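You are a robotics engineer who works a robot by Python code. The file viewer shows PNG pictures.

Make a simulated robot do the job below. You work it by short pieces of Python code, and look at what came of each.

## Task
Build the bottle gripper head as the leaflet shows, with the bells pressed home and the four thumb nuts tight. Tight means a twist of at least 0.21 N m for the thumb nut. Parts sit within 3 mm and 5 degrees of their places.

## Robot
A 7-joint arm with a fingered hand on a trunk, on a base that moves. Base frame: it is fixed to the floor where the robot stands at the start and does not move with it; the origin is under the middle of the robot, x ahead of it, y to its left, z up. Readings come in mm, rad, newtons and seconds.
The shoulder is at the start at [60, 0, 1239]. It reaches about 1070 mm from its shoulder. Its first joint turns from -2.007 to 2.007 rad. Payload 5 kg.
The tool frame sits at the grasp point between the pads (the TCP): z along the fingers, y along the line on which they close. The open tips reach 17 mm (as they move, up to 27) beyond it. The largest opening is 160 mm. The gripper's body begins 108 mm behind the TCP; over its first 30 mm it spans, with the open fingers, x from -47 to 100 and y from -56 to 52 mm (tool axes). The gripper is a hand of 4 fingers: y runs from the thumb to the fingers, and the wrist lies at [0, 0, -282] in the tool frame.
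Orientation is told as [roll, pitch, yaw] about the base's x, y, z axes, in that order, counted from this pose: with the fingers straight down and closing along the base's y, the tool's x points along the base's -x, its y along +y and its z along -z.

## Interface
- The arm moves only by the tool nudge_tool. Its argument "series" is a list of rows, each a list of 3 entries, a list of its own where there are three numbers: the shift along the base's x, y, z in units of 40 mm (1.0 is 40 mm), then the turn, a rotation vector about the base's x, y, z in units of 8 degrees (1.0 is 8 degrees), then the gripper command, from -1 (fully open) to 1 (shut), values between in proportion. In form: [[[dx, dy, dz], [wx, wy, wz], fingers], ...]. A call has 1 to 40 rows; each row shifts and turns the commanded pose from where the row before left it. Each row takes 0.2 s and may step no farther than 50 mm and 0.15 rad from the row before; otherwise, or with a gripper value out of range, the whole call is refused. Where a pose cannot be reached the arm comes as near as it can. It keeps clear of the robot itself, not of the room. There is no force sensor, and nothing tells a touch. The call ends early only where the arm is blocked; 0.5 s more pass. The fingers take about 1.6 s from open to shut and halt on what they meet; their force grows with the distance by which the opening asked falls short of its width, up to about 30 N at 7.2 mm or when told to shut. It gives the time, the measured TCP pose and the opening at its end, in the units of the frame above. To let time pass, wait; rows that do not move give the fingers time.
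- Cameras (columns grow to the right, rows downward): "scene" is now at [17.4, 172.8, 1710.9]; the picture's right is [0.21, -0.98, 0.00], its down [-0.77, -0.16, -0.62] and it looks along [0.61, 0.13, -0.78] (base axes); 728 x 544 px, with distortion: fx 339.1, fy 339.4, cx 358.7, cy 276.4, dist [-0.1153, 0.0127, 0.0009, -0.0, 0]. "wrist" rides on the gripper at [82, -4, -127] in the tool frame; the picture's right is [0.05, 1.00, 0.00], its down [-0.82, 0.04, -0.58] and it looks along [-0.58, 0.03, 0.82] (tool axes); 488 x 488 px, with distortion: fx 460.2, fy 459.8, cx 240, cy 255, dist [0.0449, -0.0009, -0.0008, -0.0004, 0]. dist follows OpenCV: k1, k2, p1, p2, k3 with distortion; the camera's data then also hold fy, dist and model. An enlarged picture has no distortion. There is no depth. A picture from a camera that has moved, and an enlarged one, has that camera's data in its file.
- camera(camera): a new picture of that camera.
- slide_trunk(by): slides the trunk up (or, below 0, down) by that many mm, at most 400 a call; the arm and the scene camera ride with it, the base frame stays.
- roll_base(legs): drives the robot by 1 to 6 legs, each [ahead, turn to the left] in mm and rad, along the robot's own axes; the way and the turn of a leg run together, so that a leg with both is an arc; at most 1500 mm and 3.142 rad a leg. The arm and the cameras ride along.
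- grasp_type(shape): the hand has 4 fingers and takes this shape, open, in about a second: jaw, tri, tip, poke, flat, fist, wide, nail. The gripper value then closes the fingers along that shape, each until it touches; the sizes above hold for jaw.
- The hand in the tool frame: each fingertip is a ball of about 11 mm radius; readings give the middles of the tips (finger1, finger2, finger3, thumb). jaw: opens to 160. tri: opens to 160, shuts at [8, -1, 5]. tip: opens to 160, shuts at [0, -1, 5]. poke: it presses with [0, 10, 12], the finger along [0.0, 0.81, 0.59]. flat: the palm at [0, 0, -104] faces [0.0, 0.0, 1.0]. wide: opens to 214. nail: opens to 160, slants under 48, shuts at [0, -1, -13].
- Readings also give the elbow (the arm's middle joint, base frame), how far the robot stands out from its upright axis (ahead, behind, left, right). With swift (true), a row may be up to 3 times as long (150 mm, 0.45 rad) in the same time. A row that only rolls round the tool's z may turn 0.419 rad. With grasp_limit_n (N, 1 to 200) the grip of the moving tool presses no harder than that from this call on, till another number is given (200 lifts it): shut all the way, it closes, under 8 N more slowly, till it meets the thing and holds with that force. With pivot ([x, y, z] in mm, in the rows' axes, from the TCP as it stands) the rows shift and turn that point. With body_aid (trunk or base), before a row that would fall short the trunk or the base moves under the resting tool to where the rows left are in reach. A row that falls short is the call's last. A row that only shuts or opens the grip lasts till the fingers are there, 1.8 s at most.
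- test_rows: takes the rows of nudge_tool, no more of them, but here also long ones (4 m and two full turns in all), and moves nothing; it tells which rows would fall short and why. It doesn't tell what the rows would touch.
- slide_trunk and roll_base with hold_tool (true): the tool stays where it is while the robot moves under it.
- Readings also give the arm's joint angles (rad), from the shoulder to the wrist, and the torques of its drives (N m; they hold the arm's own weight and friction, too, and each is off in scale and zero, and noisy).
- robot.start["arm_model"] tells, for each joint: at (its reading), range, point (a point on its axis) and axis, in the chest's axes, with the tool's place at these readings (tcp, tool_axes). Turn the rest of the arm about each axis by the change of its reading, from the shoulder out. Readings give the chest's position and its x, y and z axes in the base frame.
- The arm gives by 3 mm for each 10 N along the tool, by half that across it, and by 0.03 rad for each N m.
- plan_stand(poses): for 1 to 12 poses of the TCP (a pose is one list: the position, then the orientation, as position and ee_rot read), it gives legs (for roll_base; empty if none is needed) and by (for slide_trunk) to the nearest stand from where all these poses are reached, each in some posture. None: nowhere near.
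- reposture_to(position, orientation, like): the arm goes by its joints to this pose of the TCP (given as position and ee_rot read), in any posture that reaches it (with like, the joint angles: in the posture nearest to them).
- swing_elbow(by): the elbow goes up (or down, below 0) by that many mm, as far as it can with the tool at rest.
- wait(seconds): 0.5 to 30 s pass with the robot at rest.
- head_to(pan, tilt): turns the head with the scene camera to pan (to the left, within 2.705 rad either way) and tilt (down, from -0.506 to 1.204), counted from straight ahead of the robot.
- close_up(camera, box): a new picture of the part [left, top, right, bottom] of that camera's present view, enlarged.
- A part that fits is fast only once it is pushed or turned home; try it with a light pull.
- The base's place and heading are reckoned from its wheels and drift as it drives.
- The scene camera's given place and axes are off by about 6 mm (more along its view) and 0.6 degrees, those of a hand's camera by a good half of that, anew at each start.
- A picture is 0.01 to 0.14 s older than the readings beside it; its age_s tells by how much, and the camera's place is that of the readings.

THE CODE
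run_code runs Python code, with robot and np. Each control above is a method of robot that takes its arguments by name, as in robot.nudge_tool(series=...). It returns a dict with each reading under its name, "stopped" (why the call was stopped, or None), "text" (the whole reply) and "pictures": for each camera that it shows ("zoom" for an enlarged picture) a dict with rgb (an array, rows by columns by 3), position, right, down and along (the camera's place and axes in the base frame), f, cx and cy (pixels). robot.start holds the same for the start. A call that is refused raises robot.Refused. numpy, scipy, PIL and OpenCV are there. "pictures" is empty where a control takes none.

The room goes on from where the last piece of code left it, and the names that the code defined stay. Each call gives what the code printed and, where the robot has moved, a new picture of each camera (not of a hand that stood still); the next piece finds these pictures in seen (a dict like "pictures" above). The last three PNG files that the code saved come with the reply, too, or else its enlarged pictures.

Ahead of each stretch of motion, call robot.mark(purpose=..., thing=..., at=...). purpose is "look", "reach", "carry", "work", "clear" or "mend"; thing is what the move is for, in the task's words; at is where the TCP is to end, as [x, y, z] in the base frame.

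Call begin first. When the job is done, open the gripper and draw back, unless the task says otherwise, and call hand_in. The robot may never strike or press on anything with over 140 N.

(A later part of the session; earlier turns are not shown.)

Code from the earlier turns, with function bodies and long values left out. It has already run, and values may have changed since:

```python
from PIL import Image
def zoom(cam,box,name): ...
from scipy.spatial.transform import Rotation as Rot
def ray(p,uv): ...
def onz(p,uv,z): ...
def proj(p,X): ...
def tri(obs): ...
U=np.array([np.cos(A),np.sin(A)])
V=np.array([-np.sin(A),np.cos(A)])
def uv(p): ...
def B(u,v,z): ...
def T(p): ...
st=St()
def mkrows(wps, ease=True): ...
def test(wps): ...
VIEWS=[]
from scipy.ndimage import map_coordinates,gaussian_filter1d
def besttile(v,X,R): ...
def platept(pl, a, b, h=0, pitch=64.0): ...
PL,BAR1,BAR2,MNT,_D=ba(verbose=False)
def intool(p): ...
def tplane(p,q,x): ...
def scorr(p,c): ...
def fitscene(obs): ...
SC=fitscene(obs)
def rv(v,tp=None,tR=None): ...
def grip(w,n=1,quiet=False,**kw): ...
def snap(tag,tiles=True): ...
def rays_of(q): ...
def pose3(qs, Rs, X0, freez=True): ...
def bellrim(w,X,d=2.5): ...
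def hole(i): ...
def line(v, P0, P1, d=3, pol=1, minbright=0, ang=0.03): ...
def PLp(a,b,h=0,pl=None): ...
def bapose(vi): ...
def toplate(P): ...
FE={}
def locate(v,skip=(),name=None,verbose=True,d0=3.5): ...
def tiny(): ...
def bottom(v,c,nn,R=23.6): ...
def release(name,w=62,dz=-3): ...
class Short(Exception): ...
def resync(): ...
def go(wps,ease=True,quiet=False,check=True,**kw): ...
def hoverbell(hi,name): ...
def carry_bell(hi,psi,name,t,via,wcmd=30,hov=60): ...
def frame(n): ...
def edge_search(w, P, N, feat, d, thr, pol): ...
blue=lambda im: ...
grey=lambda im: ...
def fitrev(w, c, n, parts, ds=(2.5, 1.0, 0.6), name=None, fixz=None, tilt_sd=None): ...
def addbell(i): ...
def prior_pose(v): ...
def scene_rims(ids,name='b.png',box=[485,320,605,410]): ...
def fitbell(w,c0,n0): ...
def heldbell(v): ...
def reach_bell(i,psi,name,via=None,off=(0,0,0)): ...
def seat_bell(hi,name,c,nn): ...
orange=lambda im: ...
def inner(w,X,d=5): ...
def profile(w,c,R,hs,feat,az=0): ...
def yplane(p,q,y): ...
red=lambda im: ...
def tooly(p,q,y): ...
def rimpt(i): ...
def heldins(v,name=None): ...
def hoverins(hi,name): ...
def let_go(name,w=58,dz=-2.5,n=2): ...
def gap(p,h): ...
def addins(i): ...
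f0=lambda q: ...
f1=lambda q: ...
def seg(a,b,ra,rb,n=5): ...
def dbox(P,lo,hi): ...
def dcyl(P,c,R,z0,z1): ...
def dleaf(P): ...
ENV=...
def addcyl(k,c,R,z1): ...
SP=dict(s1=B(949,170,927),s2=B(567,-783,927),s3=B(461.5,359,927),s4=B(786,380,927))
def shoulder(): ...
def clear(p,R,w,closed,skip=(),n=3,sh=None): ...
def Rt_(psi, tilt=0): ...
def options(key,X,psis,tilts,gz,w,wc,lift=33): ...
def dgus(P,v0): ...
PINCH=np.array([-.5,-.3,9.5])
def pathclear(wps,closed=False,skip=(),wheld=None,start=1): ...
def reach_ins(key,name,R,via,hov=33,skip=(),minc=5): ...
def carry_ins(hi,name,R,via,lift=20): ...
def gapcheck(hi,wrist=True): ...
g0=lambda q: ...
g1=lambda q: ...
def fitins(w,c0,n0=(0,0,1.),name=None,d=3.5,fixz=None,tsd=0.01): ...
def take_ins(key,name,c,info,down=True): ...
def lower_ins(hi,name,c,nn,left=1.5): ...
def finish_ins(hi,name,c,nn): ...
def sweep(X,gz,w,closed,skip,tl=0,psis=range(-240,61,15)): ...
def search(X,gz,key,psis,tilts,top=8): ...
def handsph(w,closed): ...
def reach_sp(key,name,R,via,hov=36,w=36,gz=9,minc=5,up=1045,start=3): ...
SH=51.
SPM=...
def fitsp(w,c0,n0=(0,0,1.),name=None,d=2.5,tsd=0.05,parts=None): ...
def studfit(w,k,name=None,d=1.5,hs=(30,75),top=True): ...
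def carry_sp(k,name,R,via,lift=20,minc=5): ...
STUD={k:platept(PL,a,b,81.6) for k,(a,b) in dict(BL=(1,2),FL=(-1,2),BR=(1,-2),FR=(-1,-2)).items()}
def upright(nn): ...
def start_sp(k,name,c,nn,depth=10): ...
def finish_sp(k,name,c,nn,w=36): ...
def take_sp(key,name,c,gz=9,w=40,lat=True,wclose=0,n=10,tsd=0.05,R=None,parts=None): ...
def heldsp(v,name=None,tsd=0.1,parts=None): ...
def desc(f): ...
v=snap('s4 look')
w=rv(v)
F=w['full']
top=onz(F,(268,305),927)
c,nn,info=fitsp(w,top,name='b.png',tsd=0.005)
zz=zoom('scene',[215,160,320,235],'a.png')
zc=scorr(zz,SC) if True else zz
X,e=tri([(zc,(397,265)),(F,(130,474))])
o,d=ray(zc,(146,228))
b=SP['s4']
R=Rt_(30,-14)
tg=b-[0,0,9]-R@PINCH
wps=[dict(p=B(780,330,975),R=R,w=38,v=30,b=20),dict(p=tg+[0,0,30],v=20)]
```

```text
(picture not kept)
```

```python
def foreclear(p,R,sw,sh=None,keys=('leaf','board','chart','cab','wall')):
    sh=shoulder() if sh is None else sh;wr=p+R@[0,0,-282];d=np.linalg.norm(wr-sh);e=(wr-sh)/d;up=np.array([0,0,1.])-e*e[2];up/=np.linalg.norm(up);sd=np.cross(e,up)
    el=(sh+wr)/2+(up*np.cos(np.radians(sw))+sd*np.sin(np.radians(sw)))*np.sqrt(max(392**2-d*d/4,0))
    x=np.array(seg(wr+[0,0,0],el,48,55,30));P=np.c_[x[:,:2]@U,x[:,:2]@V,x[:,2]]
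    return np.round(T(el)),sorted((round(float((ENV[k](P)-x[:,3]).min()),1),k) for k in keys)[:2]
print(foreclear(st.p,st.R,39),T(st.r['elbow']))
for tl in (-12,-14):
  R=Rt_(30,tl);tg=b-[0,0,9]-R@PINCH
  for sw in (0,20,39,60,80): print(tl,sw,foreclear(tg,R,sw),foreclear(tg,R,sw,shoulder()+[0,0,100]))
print(robot.start['arm_model'])
zz2=zoom('scene',[270,100,450,235],'a.png')
```

```text
(array([ 546., -150., 1363.]), [(110.6, 'leaf'), (147.8, 'board')]) [ 542.67 -148.85 1361.7 ]
-12 0 (array([ 481.,   53., 1254.]), [(25.0, 'leaf'), (112.1, 'chart')]) (array([ 488.,   61., 1309.]), [(38.1, 'leaf'), (112.1, 'chart')])
-12 20 (array([ 503.,   34., 1249.]), [(24.6, 'leaf'), (112.1, 'chart')]) (array([ 511.,   41., 1303.]), [(38.8, 'leaf'), (112.1, 'chart')])
-12 39 (array([ 522.,   19., 1235.]), [(21.1, 'leaf'), (112.1, 'chart')]) (array([ 530.,   24., 1289.]), [(37.2, 'leaf'), (112.1, 'chart')])
-12 60 (array([ 538.,    8., 1212.]), [(12.8, 'leaf'), (112.1, 'chart')]) (array([ 545.,   10., 1264.]), [(31.9, 'leaf'), (112.1, 'chart')])
-12 80 (array([ 548.,    3., 1185.]), [(0.8, 'leaf'), (112.1, 'chart')]) (array([ 552.,    2., 1235.]), [(22.5, 'leaf'), (112.1, 'chart')])
-14 0 (array([ 476.,   49., 1272.]), [(26.1, 'leaf'), (121.5, 'chart')]) (array([ 485.,   60., 1325.]), [(36.2, 'leaf'), (121.5, 'chart')])
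-14 20 (array([ 503.,   27., 1266.]), [(26.1, 'leaf'), (121.5, 'chart')]) (array([ 512.,   36., 1319.]), [(37.0, 'leaf'), (121.5, 'chart')])
-14 39 (array([ 526.,    8., 1249.]), [(23.2, 'leaf'), (121.5, 'chart')]) (array([ 535.,   15., 1302.]), [(36.0, 'leaf'), (121.5, 'chart')])
-14 60 (array([ 547.,   -6., 1220.]), [(14.6, 'leaf'), (121.5, 'chart')]) (array([ 553.,   -2., 1272.]), [(31.3, 'leaf'), (121.5, 'chart')])
-14 80 (array([ 558.,  -12., 1187.]), [(0.6, 'leaf'), (121.5, 'chart')]) (array([ 562.,  -12., 1237.]), [(21.5, 'leaf'), (121.5, 'chart')])
{'at': [1.50796, 0.23073, 0.80268, 1.88007, -0.5503, 1.30394, -2.56965], 'range': [[-1.95477, 1.95477], [-0.31416, 2.70526], [-2.56563, 2.56563], [0.03491, 2.56563], [-2.86234, 2.86234], [-2.86234, 2.86234], [-3.00197, 3.00197]], 'point': [[60.0, 0.1, -99.9], [60.0, 0.1, 0.1], [61.6, -26.4, 113.1], [95.6, -113.2, 370.4], [195.8, -196.1, 348.8], [388.3, -337.9, 229.2], [388.3, -337.9, 159.2]], 'axis': [[0.0, 0.0, -1.0], [0.998, 0.0629, 0.0], [0.0144, -0.2283, 0.9735], [0.6494, 0.7425, 0.1645], [0.7199, -0.5304, -0.4477], [0.7283, 0.468, -0.5005], [-0.0001, -0.0006, -1.0]], 'slides': [False, False, False, False, False, False, False], 'tcp': [388.2, -338.0, -52.6], 'tool_axes': [[-1.0, 0.0007, 0.0001], [0.0007, 1.0, -0.0006], [-0.0001, -0.0006, -1.0]]}
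at 239 s; pictures: a.png
```

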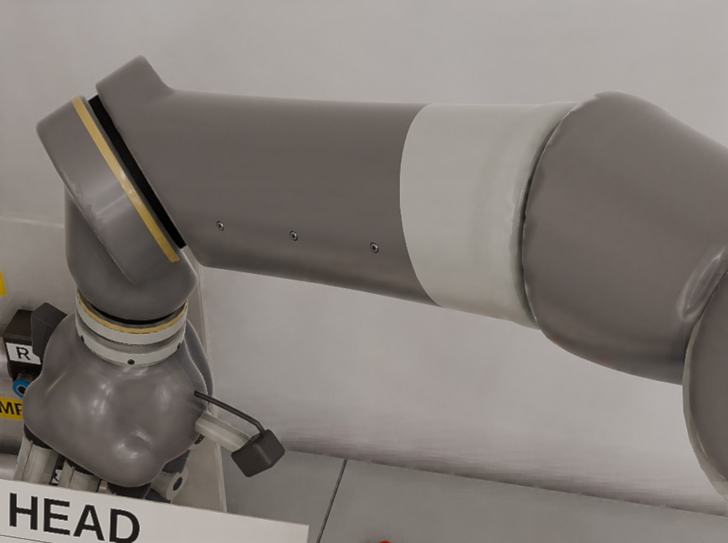

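```python
R=Rt_(29,-14);tg=b-[0,0,9]-R@PINCH
wps=[dict(p=B(779,330,978),R=R,w=38,v=26,b=20),dict(p=tg+[0,0,32],v=18)]
r=go(wps);v=snap('s4 above');print(T(r['elbow']))
c,nn,info=fitsp(rv(v),b,name='b.png',tsd=0.005);print(T(c),np.degrees(uv(nn)),info)
zz2=zoom('scene',[215,100,425,260],'a.png')
```

```text
t 241.0 stop None uvz [784.19 375.38 958.4 ] cmd [785.42 376.21 959.1 ] rot [0.004, -0.24, 0.977] w 38.9 
  q [-0.651, 1.148, 0.6, 0.698, -1.082, 1.414, -1.401] tq [-1.21, -37.51, 6.25, -10.3, -0.32, -0.49, -0.1] chest z 1137.0
[ 508.31   12.29 1266.4 ]
[790.76 376.13 927.46] [-0.32  0.09] [(101, 101, 0.0), (60, 60, 0.05), (43, 44, 0.0), (17, 46, -0.28)]
at 241 s; pictures: scene, wrist, b.png, a.png
```

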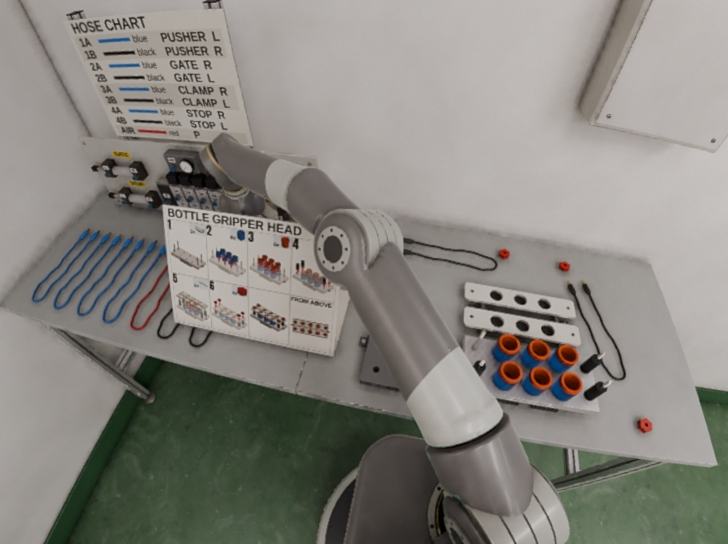

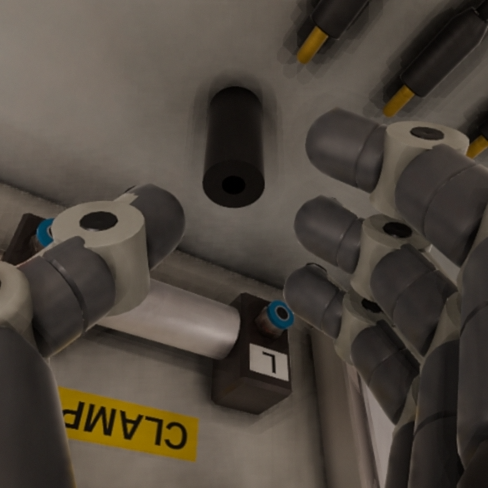

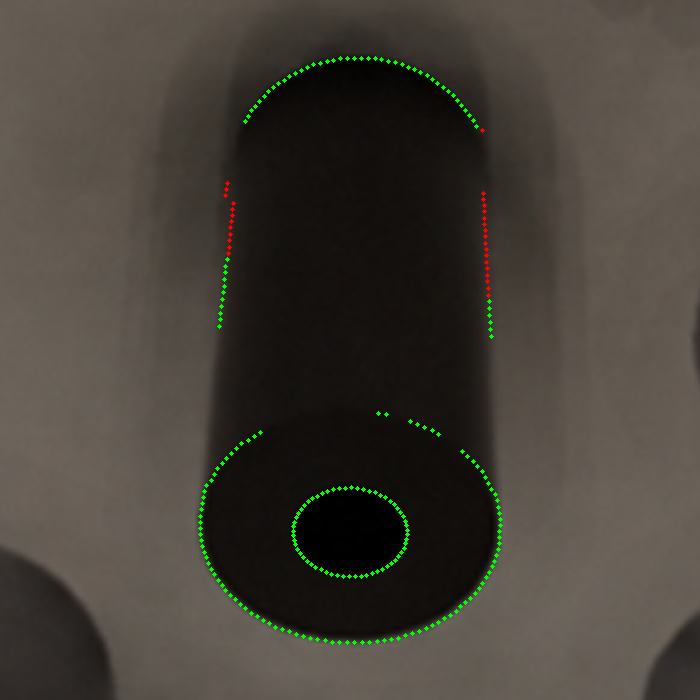

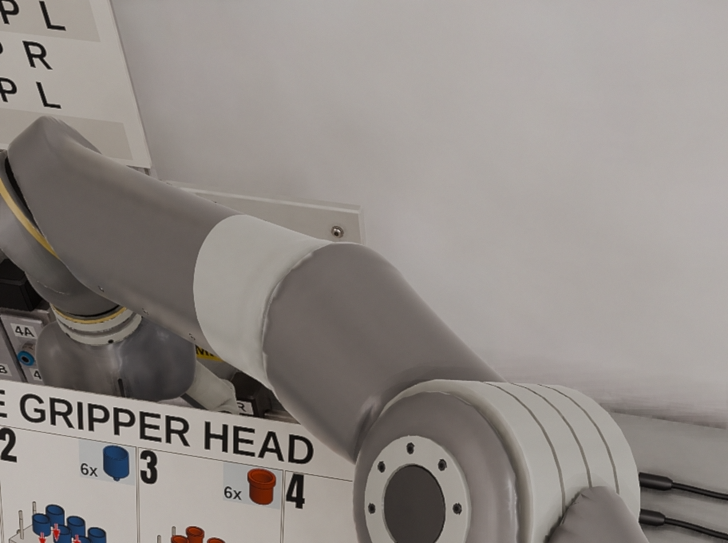

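```python
take_sp('s4','spacer 4',c,gz=9,w=38,lat=True,wclose=12,n=10,tsd=0.05);print(st.r['fingertips'])
```

```text
t 242.3 stop None uvz [787.74 377.04 926.1 ] cmd [788.18 375.05 927.55] rot [0.004, -0.24, 0.977] w 39.1 
  q [-0.646, 1.183, 0.595, 0.712, -1.075, 1.356, -1.37] tq [-0.55, -39.15, 6.7, -9.85, -0.22, -0.52, -0.02] chest z 1137.0
off pinch [ 1.1  -0.88 -0.4 ] [(73, 80, -0.0), (60, 60, 0.04), (43, 44, 0.01), (20, 46, -0.27)]
t 243.4 stop None uvz [787.75 377.27 926.6 ] cmd [788.18 375.05 927.55] rot [0.004, -0.242, 0.977] w 20.5 
  q [-0.646, 1.183, 0.595, 0.714, -1.073, 1.354, -1.37] tq [-0.15, -38.35, 6.49, -9.82, -0.26, -0.36, -0.05] chest z 1137.0
  tips [0.0, 23.0, 7.7] [0.7, -19.2, 2.6]
held [ 0.71  3.18 -3.06] [-0.7   4.84] [(61, 89, -0.13), (60, 60, 0.01), (21, 39, 0.1), (24, 29, -0.03)]
[[29.9, 17.0, 4.2], [0.0, 23.0, 7.7], [-30.9, 16.2, 5.4], [0.7, -19.2, 2.6]]
at 243 s; pictures: scene, wrist, a.png
```

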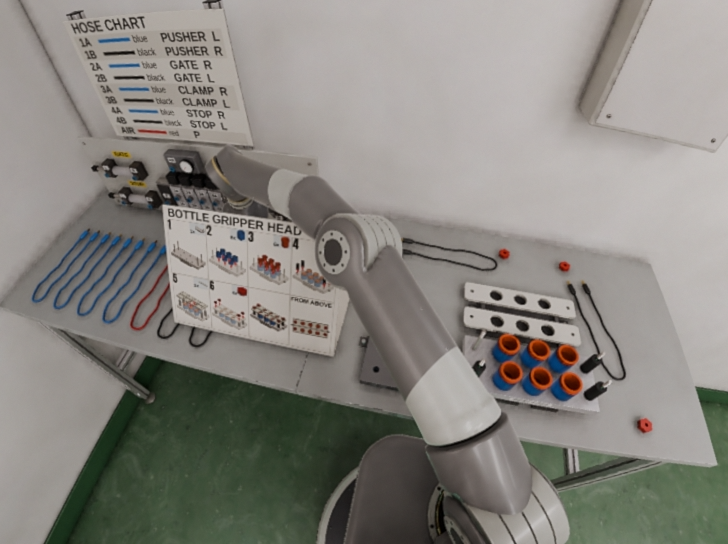

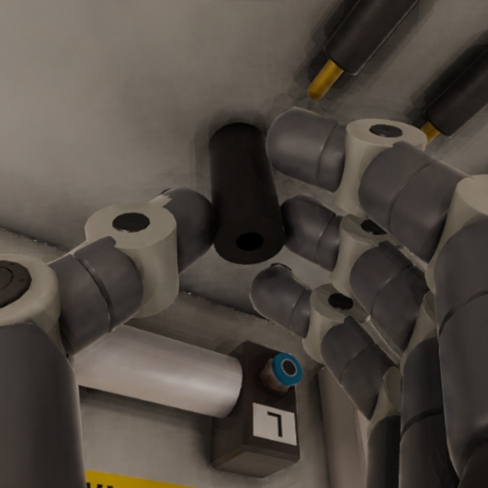

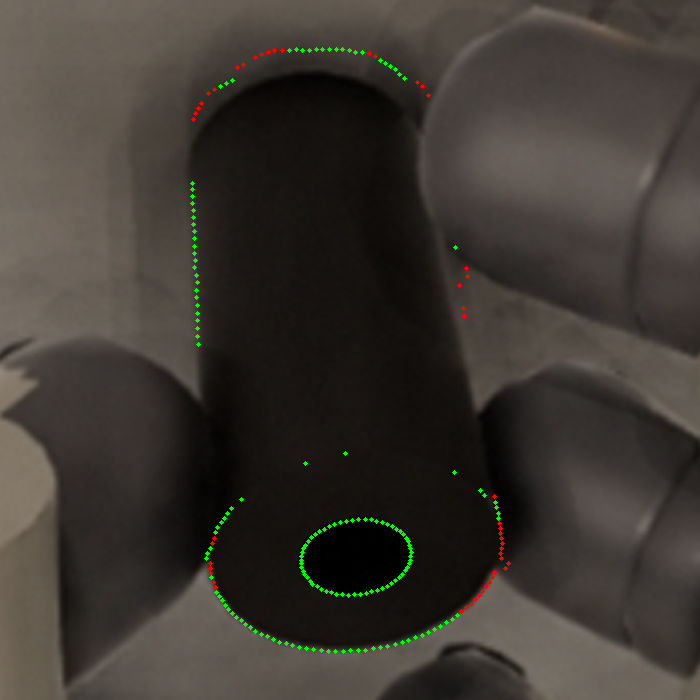

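```python
v=VIEWS[-1];w=rv(v);c=st.p+st.R@st.t;nn=st.R@st.n
nn2=nn+np.r_[-0.09*np.cos(np.radians(29))*U[:2]-0.09*np.sin(np.radians(29))*V[:2],0];nn2/=np.linalg.norm(nn2)
c,nn,info=fitrev(w,c,nn2,SPM,ds=(2.5,1.0,.6),name='a.png',tilt_sd=0.3);print(T(c),np.degrees(uv(nn)),info)
st.t=st.R.T@(c-st.p);st.n=st.R.T@nn;print(st.t,st.n)
Ru=upright(nn)@st.R
h=STUD['BL']
for dpsi in range(-100,-59,5):
    R=Rot.from_rotvec([0,0,np.radians(dpsi)]).as_matrix()@Ru;p=h+[0,0,SH-81.6]-R@st.t
    print(29+dpsi,clear(p,R,15,True,['studBL'],n=2),clear(p,R,34,False,['studBL'],n=2))
```

```text
[787.66 378.57 927.86] [-2.76  4.58] [(83, 88, 0.0), (60, 60, 0.04), (35, 40, 0.01), (16, 43, -0.3)]
[-1.29  3.33  0.01] [-0.24  0.09 -0.97]
-71 ([(-8.5, 'thumb', 'studFL'), (4.5, 'thumb', 'spFL')], 314) ([(-8.8, 'thumb', 'studFL'), (-0.5, 'thumb', 'spFL')], 314)
-66 ([(-3.9, 'thumb', 'studFL'), (5.9, 'thumb', 'spFL')], 309) ([(-3.6, 'thumb', 'studFL'), (1.7, 'thumb', 'spFL')], 309)
-61 ([(1.1, 'thumb', 'studFL'), (7.8, 'thumb', 'spFL')], 305) ([(1.8, 'thumb', 'studFL'), (4.6, 'thumb', 'spFL')], 305)
-56 ([(6.2, 'thumb', 'studFL'), (10.2, 'thumb', 'spFL')], 300) ([(7.2, 'thumb', 'studFL'), (7.7, 'thumb', 'spFL')], 300)
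-51 ([(11.4, 'thumb', 'studFL'), (13.0, 'thumb', 'spFL')], 297) ([(11.2, 'thumb', 'spFL'), (12.4, 'thumb', 'bell3')], 297)
-46 ([(14.8, 'thumb', 'bell0'), (15.7, 'thumb', 'bell3')], 294) ([(11.0, 'thumb', 'bell3'), (12.8, 'thumb', 'bell0')], 294)
-41 ([(12.2, 'thumb', 'bell0'), (14.9, 'thumb', 'bell3')], 291) ([(9.8, 'thumb', 'bell0'), (10.2, 'thumb', 'bell3')], 291)
-36 ([(9.3, 'thumb', 'bell0'), (14.7, 'thumb', 'bell3')], 289) ([(6.6, 'thumb', 'bell0'), (10.1, 'thumb', 'bell3')], 289)
-31 ([(6.5, 'thumb', 'bell0'), (14.9, 'thumb', 'bell3')], 288) ([(3.5, 'thumb', 'bell0'), (10.5, 'thumb', 'bell3')], 288)
at 243 s; pictures: a.png
```

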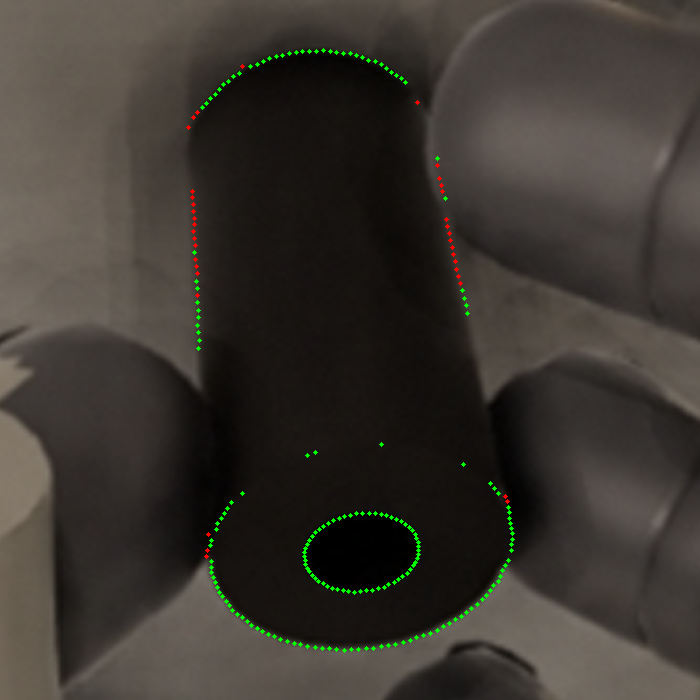

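```python
p0=st.p.copy();R0=st.R.copy()
half=Rot.from_rotvec(Rot.from_matrix(upright(nn)).as_rotvec()*.5).as_matrix()
R=Rot.from_rotvec([0,0,np.radians(-79)]).as_matrix()@half@R0
R1=Rot.from_rotvec([0,0,np.radians(8)]).as_matrix()@R0
wps=[dict(p=p0+[0,0,22],v=14,b=8),dict(p=B(788,300,965),v=28,b=30),dict(p=B(792,120,1000),R=R1,b=40),dict(p=B(775,-10,1040),R=R0,b=50),dict(p=h+[0,0,SH+30]-R@st.t,R=R,b=18),dict(p=h+[0,0,SH+8]-R@st.t,v=16)]
pathclear(wps,closed=True,wheld=15);test(wps)
rows,pp,RR,ww=mkrows(wps);print(np.round([T(p) for p in pp]).tolist())
print([foreclear(p,RR[i].as_matrix(),35)[1][0][0] for i,p in enumerate(pp)])
tiny()
```

```text
clearance [(13.8, ('box', 'cyl1'), 1), (15.9, ('f3', 'cyl2'), 1), (16.6, ('f1', 'plugs'), 1), (18.3, ('thumb', 'cyl2'), 1), (22.0, ('thumb', 'cyl1'), 3)] of 24
24 rows
every row is in reach
fingertips at the last pose, as now bent (base frame): [[600.0, 76.0, 1049.0], [630.0, 70.0, 1054.0], [653.0, 52.0, 1063.0], [612.0, 30.0, 1056.0]]
[[788.0, 375.0, 928.0], [788.0, 375.0, 934.0], [788.0, 373.0, 948.0], [788.0, 347.0, 955.0], [788.0, 320.0, 961.0], [788.0, 289.0, 967.0], [789.0, 249.0, 975.0], [790.0, 208.0, 983.0], [791.0, 167.0, 991.0], [791.0, 127.0, 999.0], [788.0, 87.0, 1010.0], [782.0, 47.0, 1022.0], [775.0, 8.0, 1034.0], [761.0, -22.0, 1042.0], [743.0, -47.0, 1047.0], [722.0, -70.0, 1051.0], [702.0, -94.0, 1056.0], [682.0, -117.0, 1060.0], [661.0, -140.0, 1064.0], [641.0, -164.0, 1069.0], [620.0, -187.0, 1073.0], [600.0, -211.0, 1077.0], [580.0, -234.0, 1081.0], [574.0, -240.0, 1069.0], [574.0, -240.0, 1061.0]]
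[24.3, 29.8, 41.0, 54.1, 63.1, 71.3, 80.4, 88.5, 96.1, 103.7, 112.4, 129.2, 151.1, 167.1, 178.5, 191.1, 206.0, 222.6, 240.3, 258.9, 278.2, 298.1, 318.1, 316.1, 311.8]
at 243 s; pictures: scene, wrist, t.png
```

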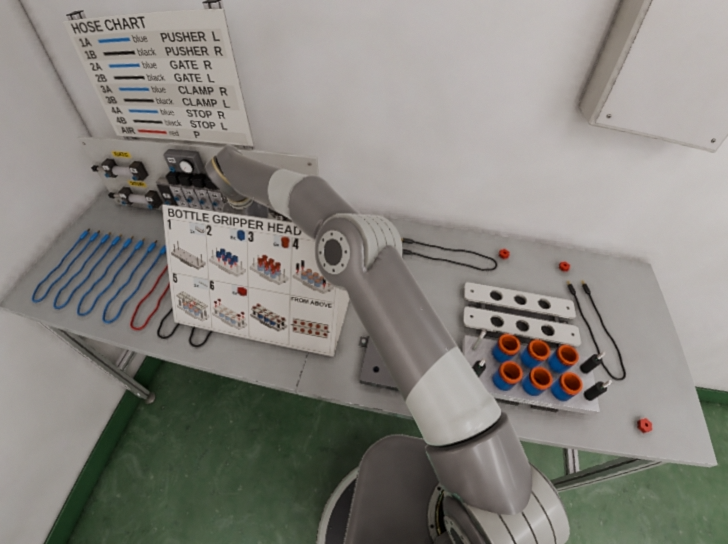

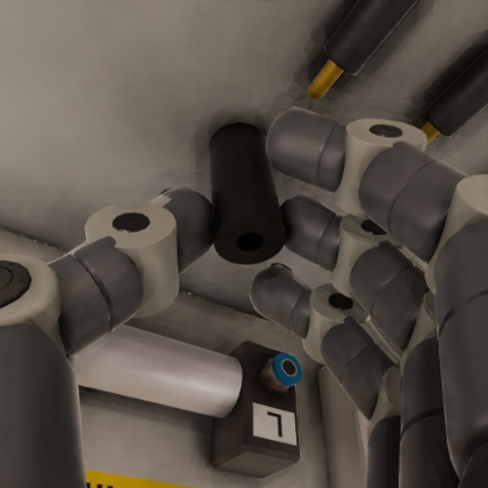

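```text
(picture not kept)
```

```python
robot.mark(purpose='carry',thing='spacer 4',at=(h+[0,0,SH-81.6]-R@st.t).tolist())
r=go(wps);v=snap('s4 hover');FE_BL=FE.pop('stBL');locate(v,name='a.png');c,nn=heldsp(v,'b.png',tsd=0.2);print('top',T(c)-T(h),'foot',T(c-SH*nn)-T(h),st.n)
```

```text
t 248.8 stop None uvz [ 574.12 -238.64 1058.7 ] cmd [ 574.19 -240.17 1060.81] rot [0.048, -0.24, -0.41] w 17.6 
  q [0.398, -0.29, 0.435, 2.426, -0.305, 0.932, -0.855] tq [-0.79, -6.75, -1.95, -10.61, -0.23, -0.42, -0.15] chest z 1137.0
loc {'bar3': (28, np.float64(0.06)), 'bar7': (41, np.float64(0.09)), 'bar8': (41, np.float64(0.07)), 'bar9': (72, np.float64(0.1)), 'back': (21, np.float64(0.07)), 'left': (21, np.float64(0.05)), 'stFL': (58, np.float64(0.07))} 
  true-cmd [-2.36  2.07 -1.3 ] [0.81 1.79 3.  ] true-prior [-2.49 -0.08 -0.14  0.09  0.45  2.38] sd [0.06 0.09 0.18 0.49 0.49 0.2 ]
spacer in tool [-1.52  1.96  0.59] tilt deg (u,v) [0.79 1.03] [(117, 119, -0.0), (60, 60, 0.04), (39, 39, 0.01), (19, 35, -0.22)]
top [-3.16  0.93 57.13] foot [-3.86  0.01  6.14] [-0.23  0.07 -0.97]
at 249 s; pictures: scene, wrist, a.png, b.png
```

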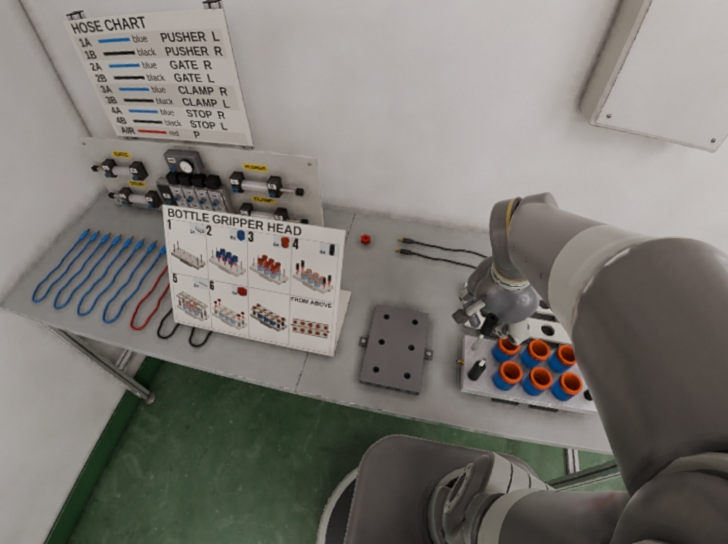

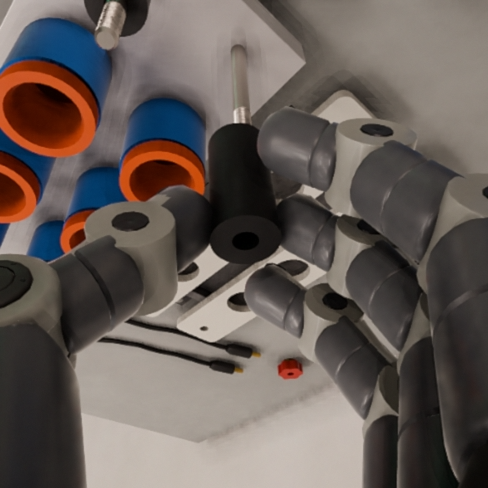

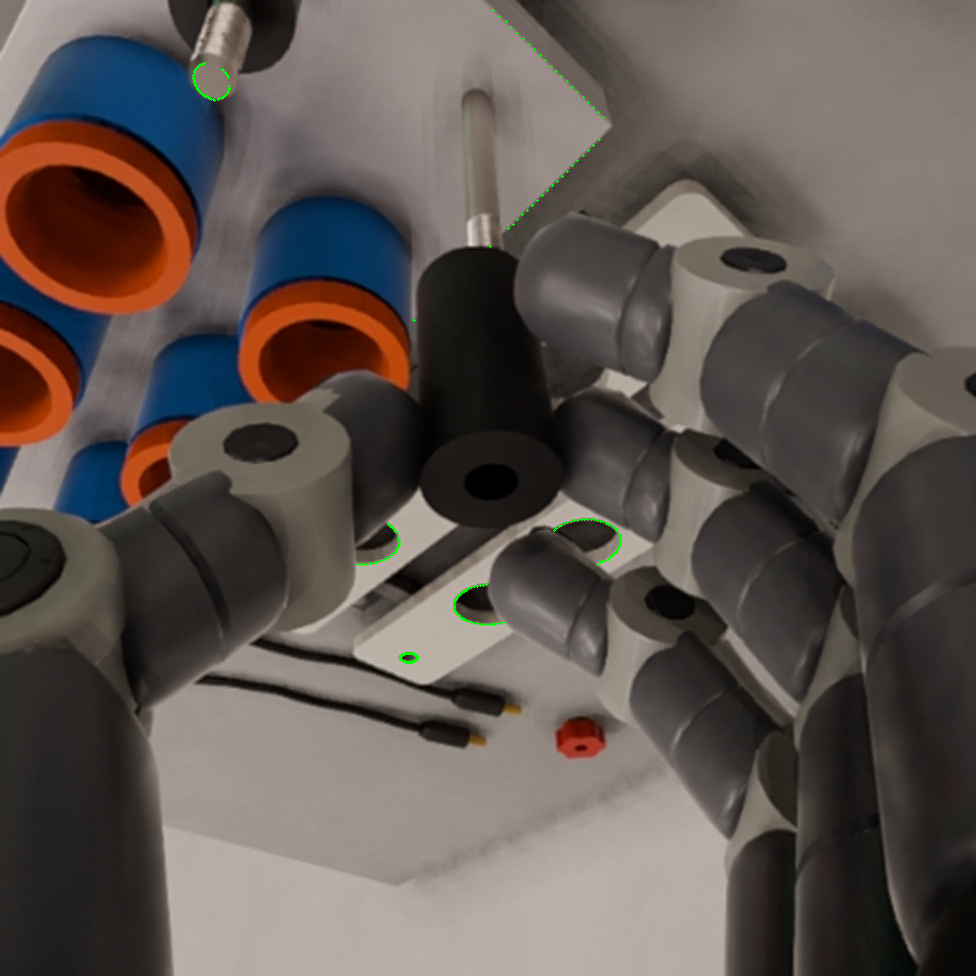

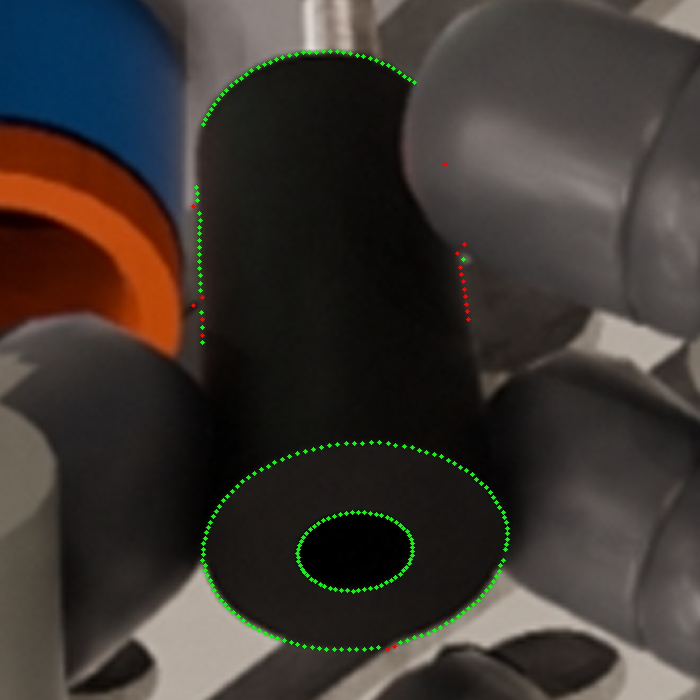

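```python
tp,tR=v['true'];dR=upright(nn);foot=tp+dR@(c-SH*nn-tp);e=h-foot;g=-e[2];e[2]=0;p0=st.p.copy();print(e,g)
Rn=dR@st.R
test([dict(p=p0+e+[0,0,-(g-3)],R=Rn),dict(p=p0+e+[0,0,-g-81.9],v=12)])
print(clear(tp+e+[0,0,-g-81.6],dR@tR,17,True,['studBL']),clear(tp+e+[0,0,-g-81.6],dR@tR,34,False,['studBL']))
tiny()
```

```text
[3.23 0.61 0.  ] 6.161703573576801
9 rows
every row is in reach
fingertips at the last pose, as now bent (base frame): [[603.0, 75.0, 961.0], [632.0, 69.0, 966.0], [656.0, 51.0, 975.0], [615.0, 30.0, 967.0]]
([(12.2, 'thumb', 'studFL'), (14.2, 'thumb', 'spFL'), (17.2, 'thumb', 'bell0')], 303) ([(12.5, 'thumb', 'spFL'), (13.2, 'thumb', 'studFL'), (14.3, 'thumb', 'bell3')], 303)
at 249 s; pictures: scene, wrist, t.png
```

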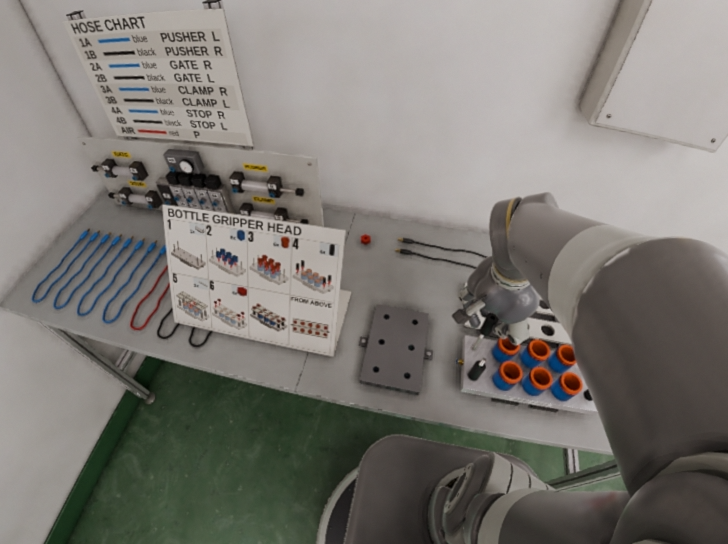

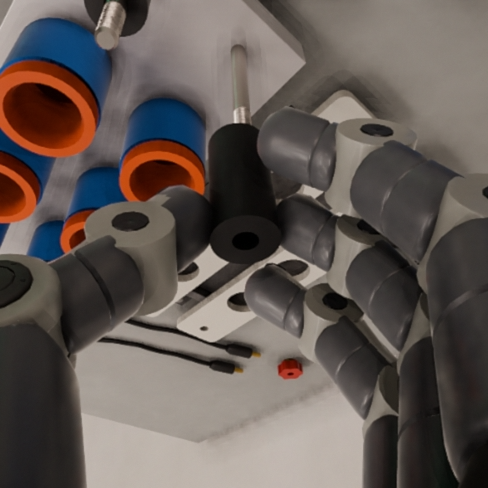

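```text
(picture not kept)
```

```python
r=go([dict(p=p0+e+[0,0,-(g-3)],R=Rn,v=3.5)],ease=False)
v=snap('s4 near');locate(v);c,nn=heldsp(v,'b.png',tsd=0.2);print('top',T(c)-T(h),'foot',T(c-SH*nn)-T(h))
e=h-(c-SH*nn);g=-e[2];e[2]=0;p0=st.p.copy()
if np.linalg.norm(e)<1.6 and g>0.5:
    r=go([dict(p=p0+e*.9+[0,0,-min(g-1,1)],v=3),dict(p=p0+e*.9+[0,0,-g-11],v=3.5)],ease=False)
    v=snap('s4 start');locate(v);c,nn=heldsp(v,'b.png',tsd=0.2);print('top',T(c)-T(h),'foot',T(c-SH*nn)-T(h))
```

```text
t 249.6 stop None uvz [ 577.42 -239.43 1056.9 ] cmd [ 577.34 -241.1  1057.65] rot [0.068, -0.233, -0.413] w 17.6 
  q [0.394, -0.284, 0.415, 2.431, -0.281, 0.904, -0.867] tq [-0.5, -5.88, -0.99, -10.86, -0.23, -0.46, -0.07] chest z 1137.0
loc {'bar3': (27, np.float64(0.08)), 'bar7': (34, np.float64(0.08)), 'bar8': (47, np.float64(0.09)), 'bar9': (72, np.float64(0.1)), 'back': (25, np.float64(0.09)), 'left': (20, np.float64(0.02)), 'stFL': (51, np.float64(0.07))} 
  true-cmd [-2.9   1.57 -1.17] [-0.79  3.68  2.66] true-prior [-2.57 -0.95 -0.62  0.13  0.77  1.21] sd [0.06 0.09 0.18 0.5  0.5  0.21]
spacer in tool [-1.51  1.96  0.58] tilt deg (u,v) [0.13 0.03] [(118, 119, -0.0), (60, 60, 0.03), (38, 39, 0.01), (12, 35, -0.28)]
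top [-0.56 -0.49 54.13] foot [-0.67 -0.51  3.13]
t 250.9 stop None uvz [ 577.2 -239.2 1042.6] cmd [ 577.95 -240.64 1043.52] rot [0.066, -0.233, -0.414] w 17.7 
  q [0.398, -0.258, 0.433, 2.452, -0.283, 0.852, -0.826] tq [-0.48, -7.69, -1.49, -10.36, -0.15, -0.39, -0.09] chest z 1137.0
loc {'bar2': (22, np.float64(0.16)), 'bar3': (31, np.float64(0.13)), 'bar7': (24, np.float64(0.13)), 'bar8': (45, np.float64(0.15)), 'bar9': (52, np.float64(0.18)), 'back': (22, np.float64(0.06)), 'left': (25, np.float64(0.05)), 'stFL': (60, np.float64(0.13))} 
  true-cmd [-2.97  3.16 -1.26] [-1.6   2.7   3.86] true-prior [-3.07  0.55 -0.81  0.63 -0.55  2.46] sd [0.07 0.08 0.16 0.52 0.46 0.2 ]
spacer in tool [-1.37  1.79  0.45] tilt deg (u,v) [-0.56  0.53] [(117, 119, -0.0), (60, 60, 0.03), (38, 39, -0.0), (32, 33, -0.03)]
top [-0.26  1.57 39.99] foot [  0.24   1.1  -11.01]
at 251 s; pictures: scene, wrist, b.png
```

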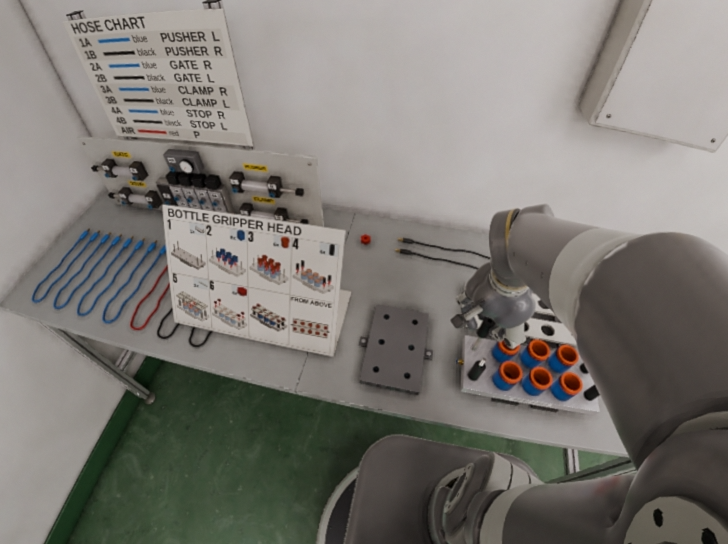

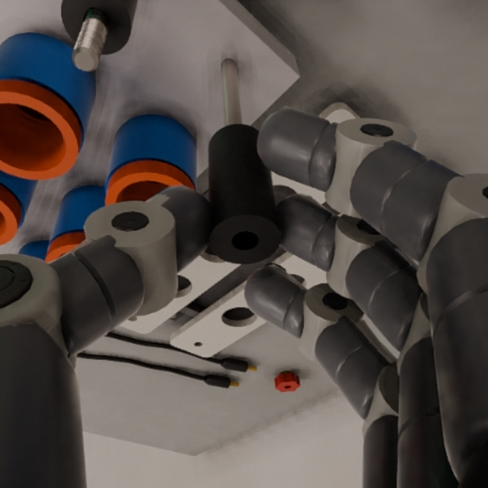

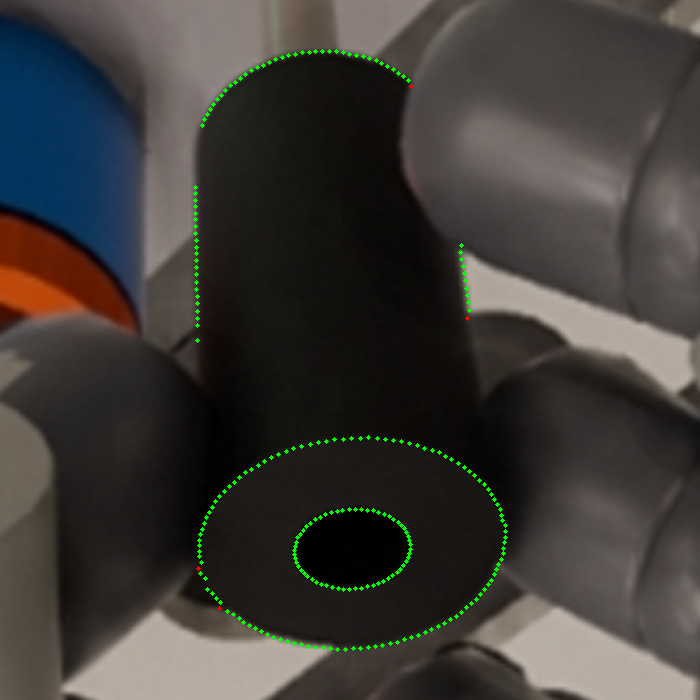

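```python
finish_sp('BL','spacer 4',c,nn,w=34);FE['stBL']=FE_BL
zz=zoom('scene',[440,270,620,420],'a.png')
```

```text
t 253.0 stop None uvz [ 577.23 -240.9   973.7 ] cmd [ 577.95 -241.58  972.63] rot [0.075, -0.237, -0.417] w 17.7 
  q [0.433, -0.099, 0.501, 2.545, -0.368, 0.579, -0.569] tq [-0.44, -8.3, -0.01, -8.78, -0.35, -0.42, -0.05] chest z 1137.0
loc {'bar1': (30, np.float64(0.08)), 'bar2': (61, np.float64(0.08)), 'bar3': (60, np.float64(0.07)), 'bar4': (72, np.float64(0.09)), 'bar7': (42, np.float64(0.11)), 'bar8': (72, np.float64(0.08)), 'bar9': (69, np.float64(0.11)), 'left': (29, np.float64(0.08)), 'stFL': (70, np.float64(0.06))} 
  true-cmd [-2.43  2.44  0.28] [ 4.18 -1.02  1.92] true-prior [-2.29  0.7  -0.39  1.59  0.17  1.88] sd [0.07 0.05 0.08 0.26 0.23 0.2 ]
spacer in tool [-1.63  1.73  0.45] tilt deg (u,v) [-0.14 -0.58] [(84, 91, 0.0), (24, 31, -0.05), (39, 39, 0.01), (33, 36, -0.03)]
top over plate [ 0.41 -0.32 52.31]
t 254.3 stop None uvz [ 577.5  -240.82  973.6 ] cmd [ 577.95 -241.58  972.63] rot [0.075, -0.237, -0.417] w 33.2 
  q [0.433, -0.099, 0.501, 2.545, -0.368, 0.579, -0.567] tq [-0.56, -9.02, -0.5, -8.77, -0.2, -0.35, -0.11] chest z 1137.0
  tips [0.1, 28.6, 6.6] [-0.7, -30.7, 4.6]
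at 254 s; pictures: scene, wrist, b.png, a.png
```

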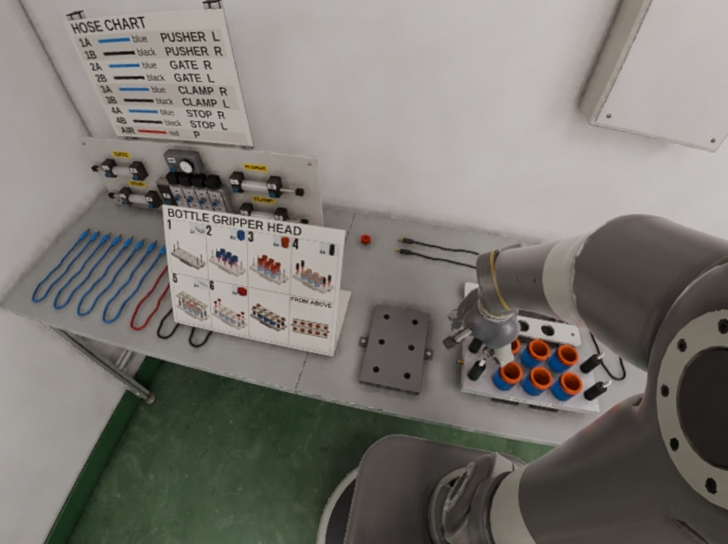

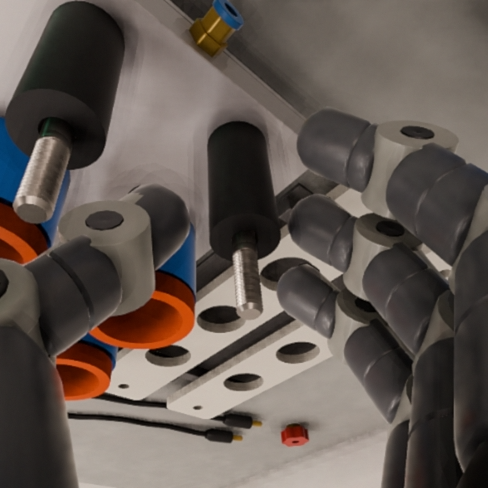

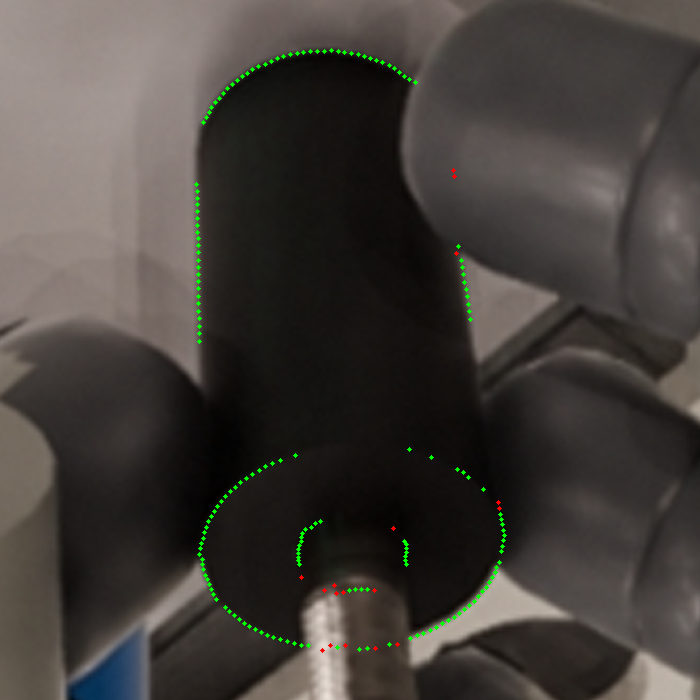

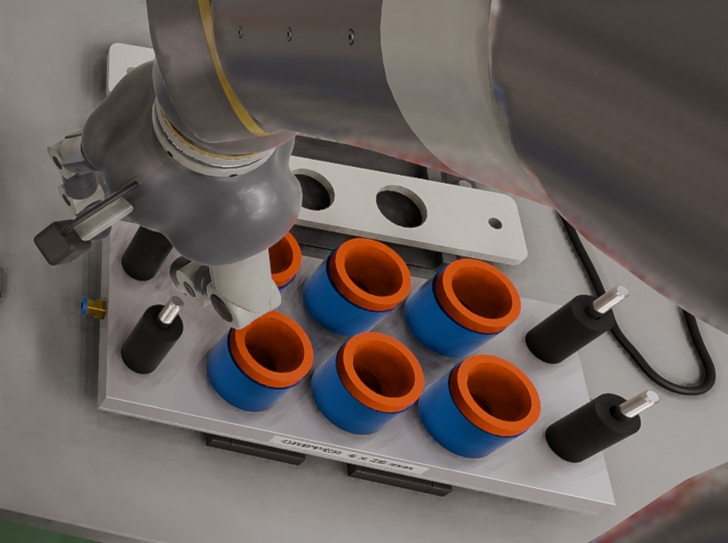

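```python
z1=zoom('scene',[168,283,258,345],'a.png')
z2=zoom('scene',[248,290,338,355],'b.png')
z3=zoom('wrist',[90,240,350,470],'c.png')
```

```text
at 254 s; pictures: a.png, b.png, c.png
```

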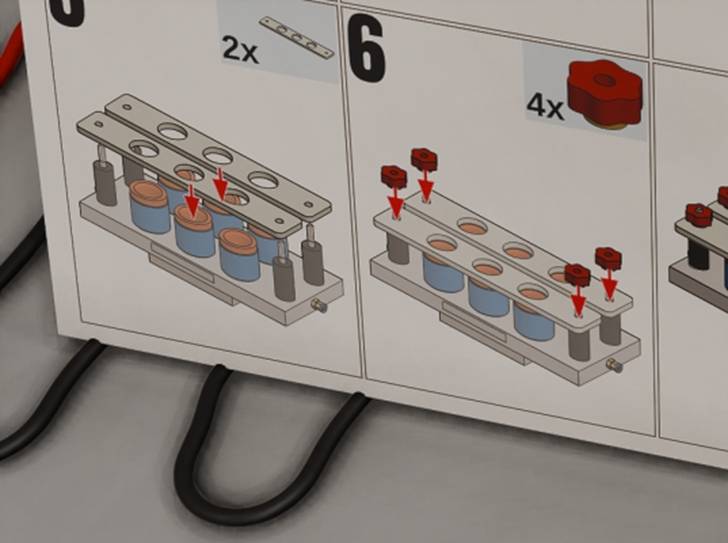

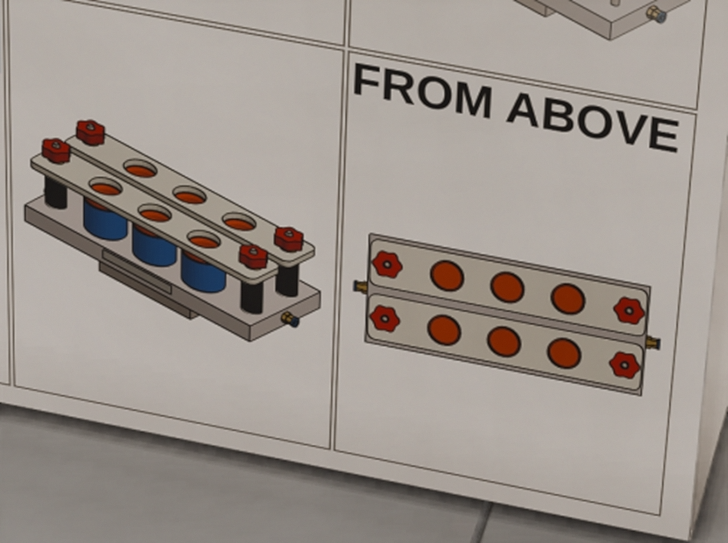

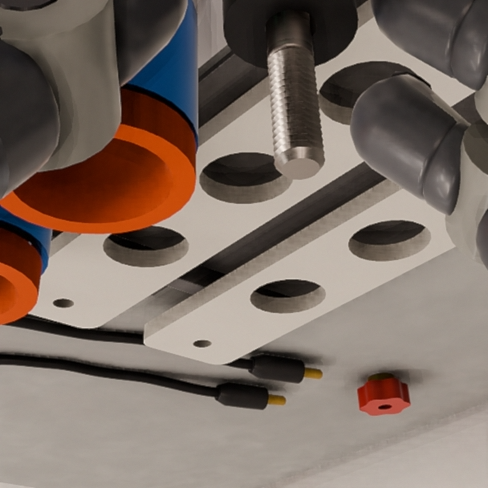

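```python
print(BAR1,BAR2,PL);print(FE['bar0'],FE['back'],FE['stFL'])
tiny()
```

```text
[ 682.15 -365.68  896.98    0.01] [ 762.22 -364.71  896.98    0.01] [ 547.07 -367.37  920.67    0.01]
('c', array([714.19,  98.46, 896.98]), 4.6, 1) ('l', array([ 777.99, -175.45,  920.67]), array([643.74,  79.34, 920.67]), 1) ('c', array([ 566.38,   20.5 , 1002.27]), 3.0, 0)
at 254 s; pictures: t.png
```

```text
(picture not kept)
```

```python
for i in (86,87,88,len(VIEWS)-3,len(VIEWS)-2,len(VIEWS)-1):
    vv=VIEWS[i]
    if 'true' not in vv: continue
    w=rv(vv,*vv['true']);o=T(w['full']['position']);out=[]
    for nm,Bp in (('B1',BAR1),('B2',BAR2)):
        for sgn in (-1,1):
            q=line(w,platept(Bp,sgn*26,-135),platept(Bp,sgn*26,135),d=2.5,pol=0,ang=0.01)
            if q: out.append((nm,sgn,int(q['n']),np.round(q['off'],2).tolist(),np.round(q['span']).tolist()))
    print(vv['tag'],np.round(o),out)
# profile across BAR2's near side in the last view, as a function of height
vv=VIEWS[-1];w=rv(vv,*vv['true'])
for bb in (-110,-90,-70,-50):
    P=np.array([platept(BAR2,-26,bb)+[0,0,z] for z in np.arange(3,-12,-.5)]);p=besttile(w,P[10],3);u=proj(p,P)
    print(bb,np.round(map_coordinates(p['rgb'].astype(float).mean(2),[u[:,1],u[:,0]],order=1)).astype(int).tolist())
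vv=VIEWS[86];w=rv(vv,*vv['true'])
P=np.array([platept(BAR1,0,b) for b in np.arange(-138,-152,-.5)]);p=besttile(w,P[10],3);u=proj(p,P);print(np.round(map_coordinates(p['rgb'].astype(float).mean(2),[u[:,1],u[:,0]],order=1)).astype(int).tolist())
Image.fromarray(besttile(w,platept(BAR1,30,-90),10)['rgb'].astype(np.uint8)).save('a.png')
print(len(w['tiles']))
```

```text
s1 hover [ 489. -514. 1208.] []
s1 near [ 488. -508. 1203.] []
s1 start [ 488. -508. 1190.] []
s4 near [ 495. -162. 1160.] [('B1', 1, 15, [0.2, -0.11], [8385.0, 8425.0])]
s4 start [ 495. -160. 1146.] []
spacer 4 down [ 495. -162. 1076.] []
-110 [0, 0, 0, 0, 0, 0, 0, 0, 0, 0, 0, 0, 0, 0, 0, 0, 0, 0, 0, 0, 0, 0, 0, 0, 0, 0, 0, 0, 0, 0]
-90 [0, 0, 0, 0, 0, 0, 0, 0, 0, 0, 0, 0, 0, 0, 0, 0, 0, 0, 0, 0, 0, 0, 0, 0, 0, 0, 0, 0, 0, 0]
-70 [0, 0, 0, 0, 0, 0, 0, 0, 0, 0, 0, 0, 0, 0, 0, 0, 0, 0, 0, 0, 0, 0, 0, 0, 0, 0, 0, 0, 0, 0]
-50 [0, 0, 0, 0, 0, 0, 0, 0, 0, 0, 0, 0, 0, 0, 0, 0, 0, 0, 0, 0, 0, 0, 0, 0, 0, 0, 0, 0, 0, 0]
[0, 0, 0, 0, 0, 0, 0, 0, 0, 0, 0, 0, 0, 0, 0, 0, 0, 0, 0, 0, 0, 0, 0, 0, 0, 0, 0, 0]
9
at 254 s; pictures: a.png
```

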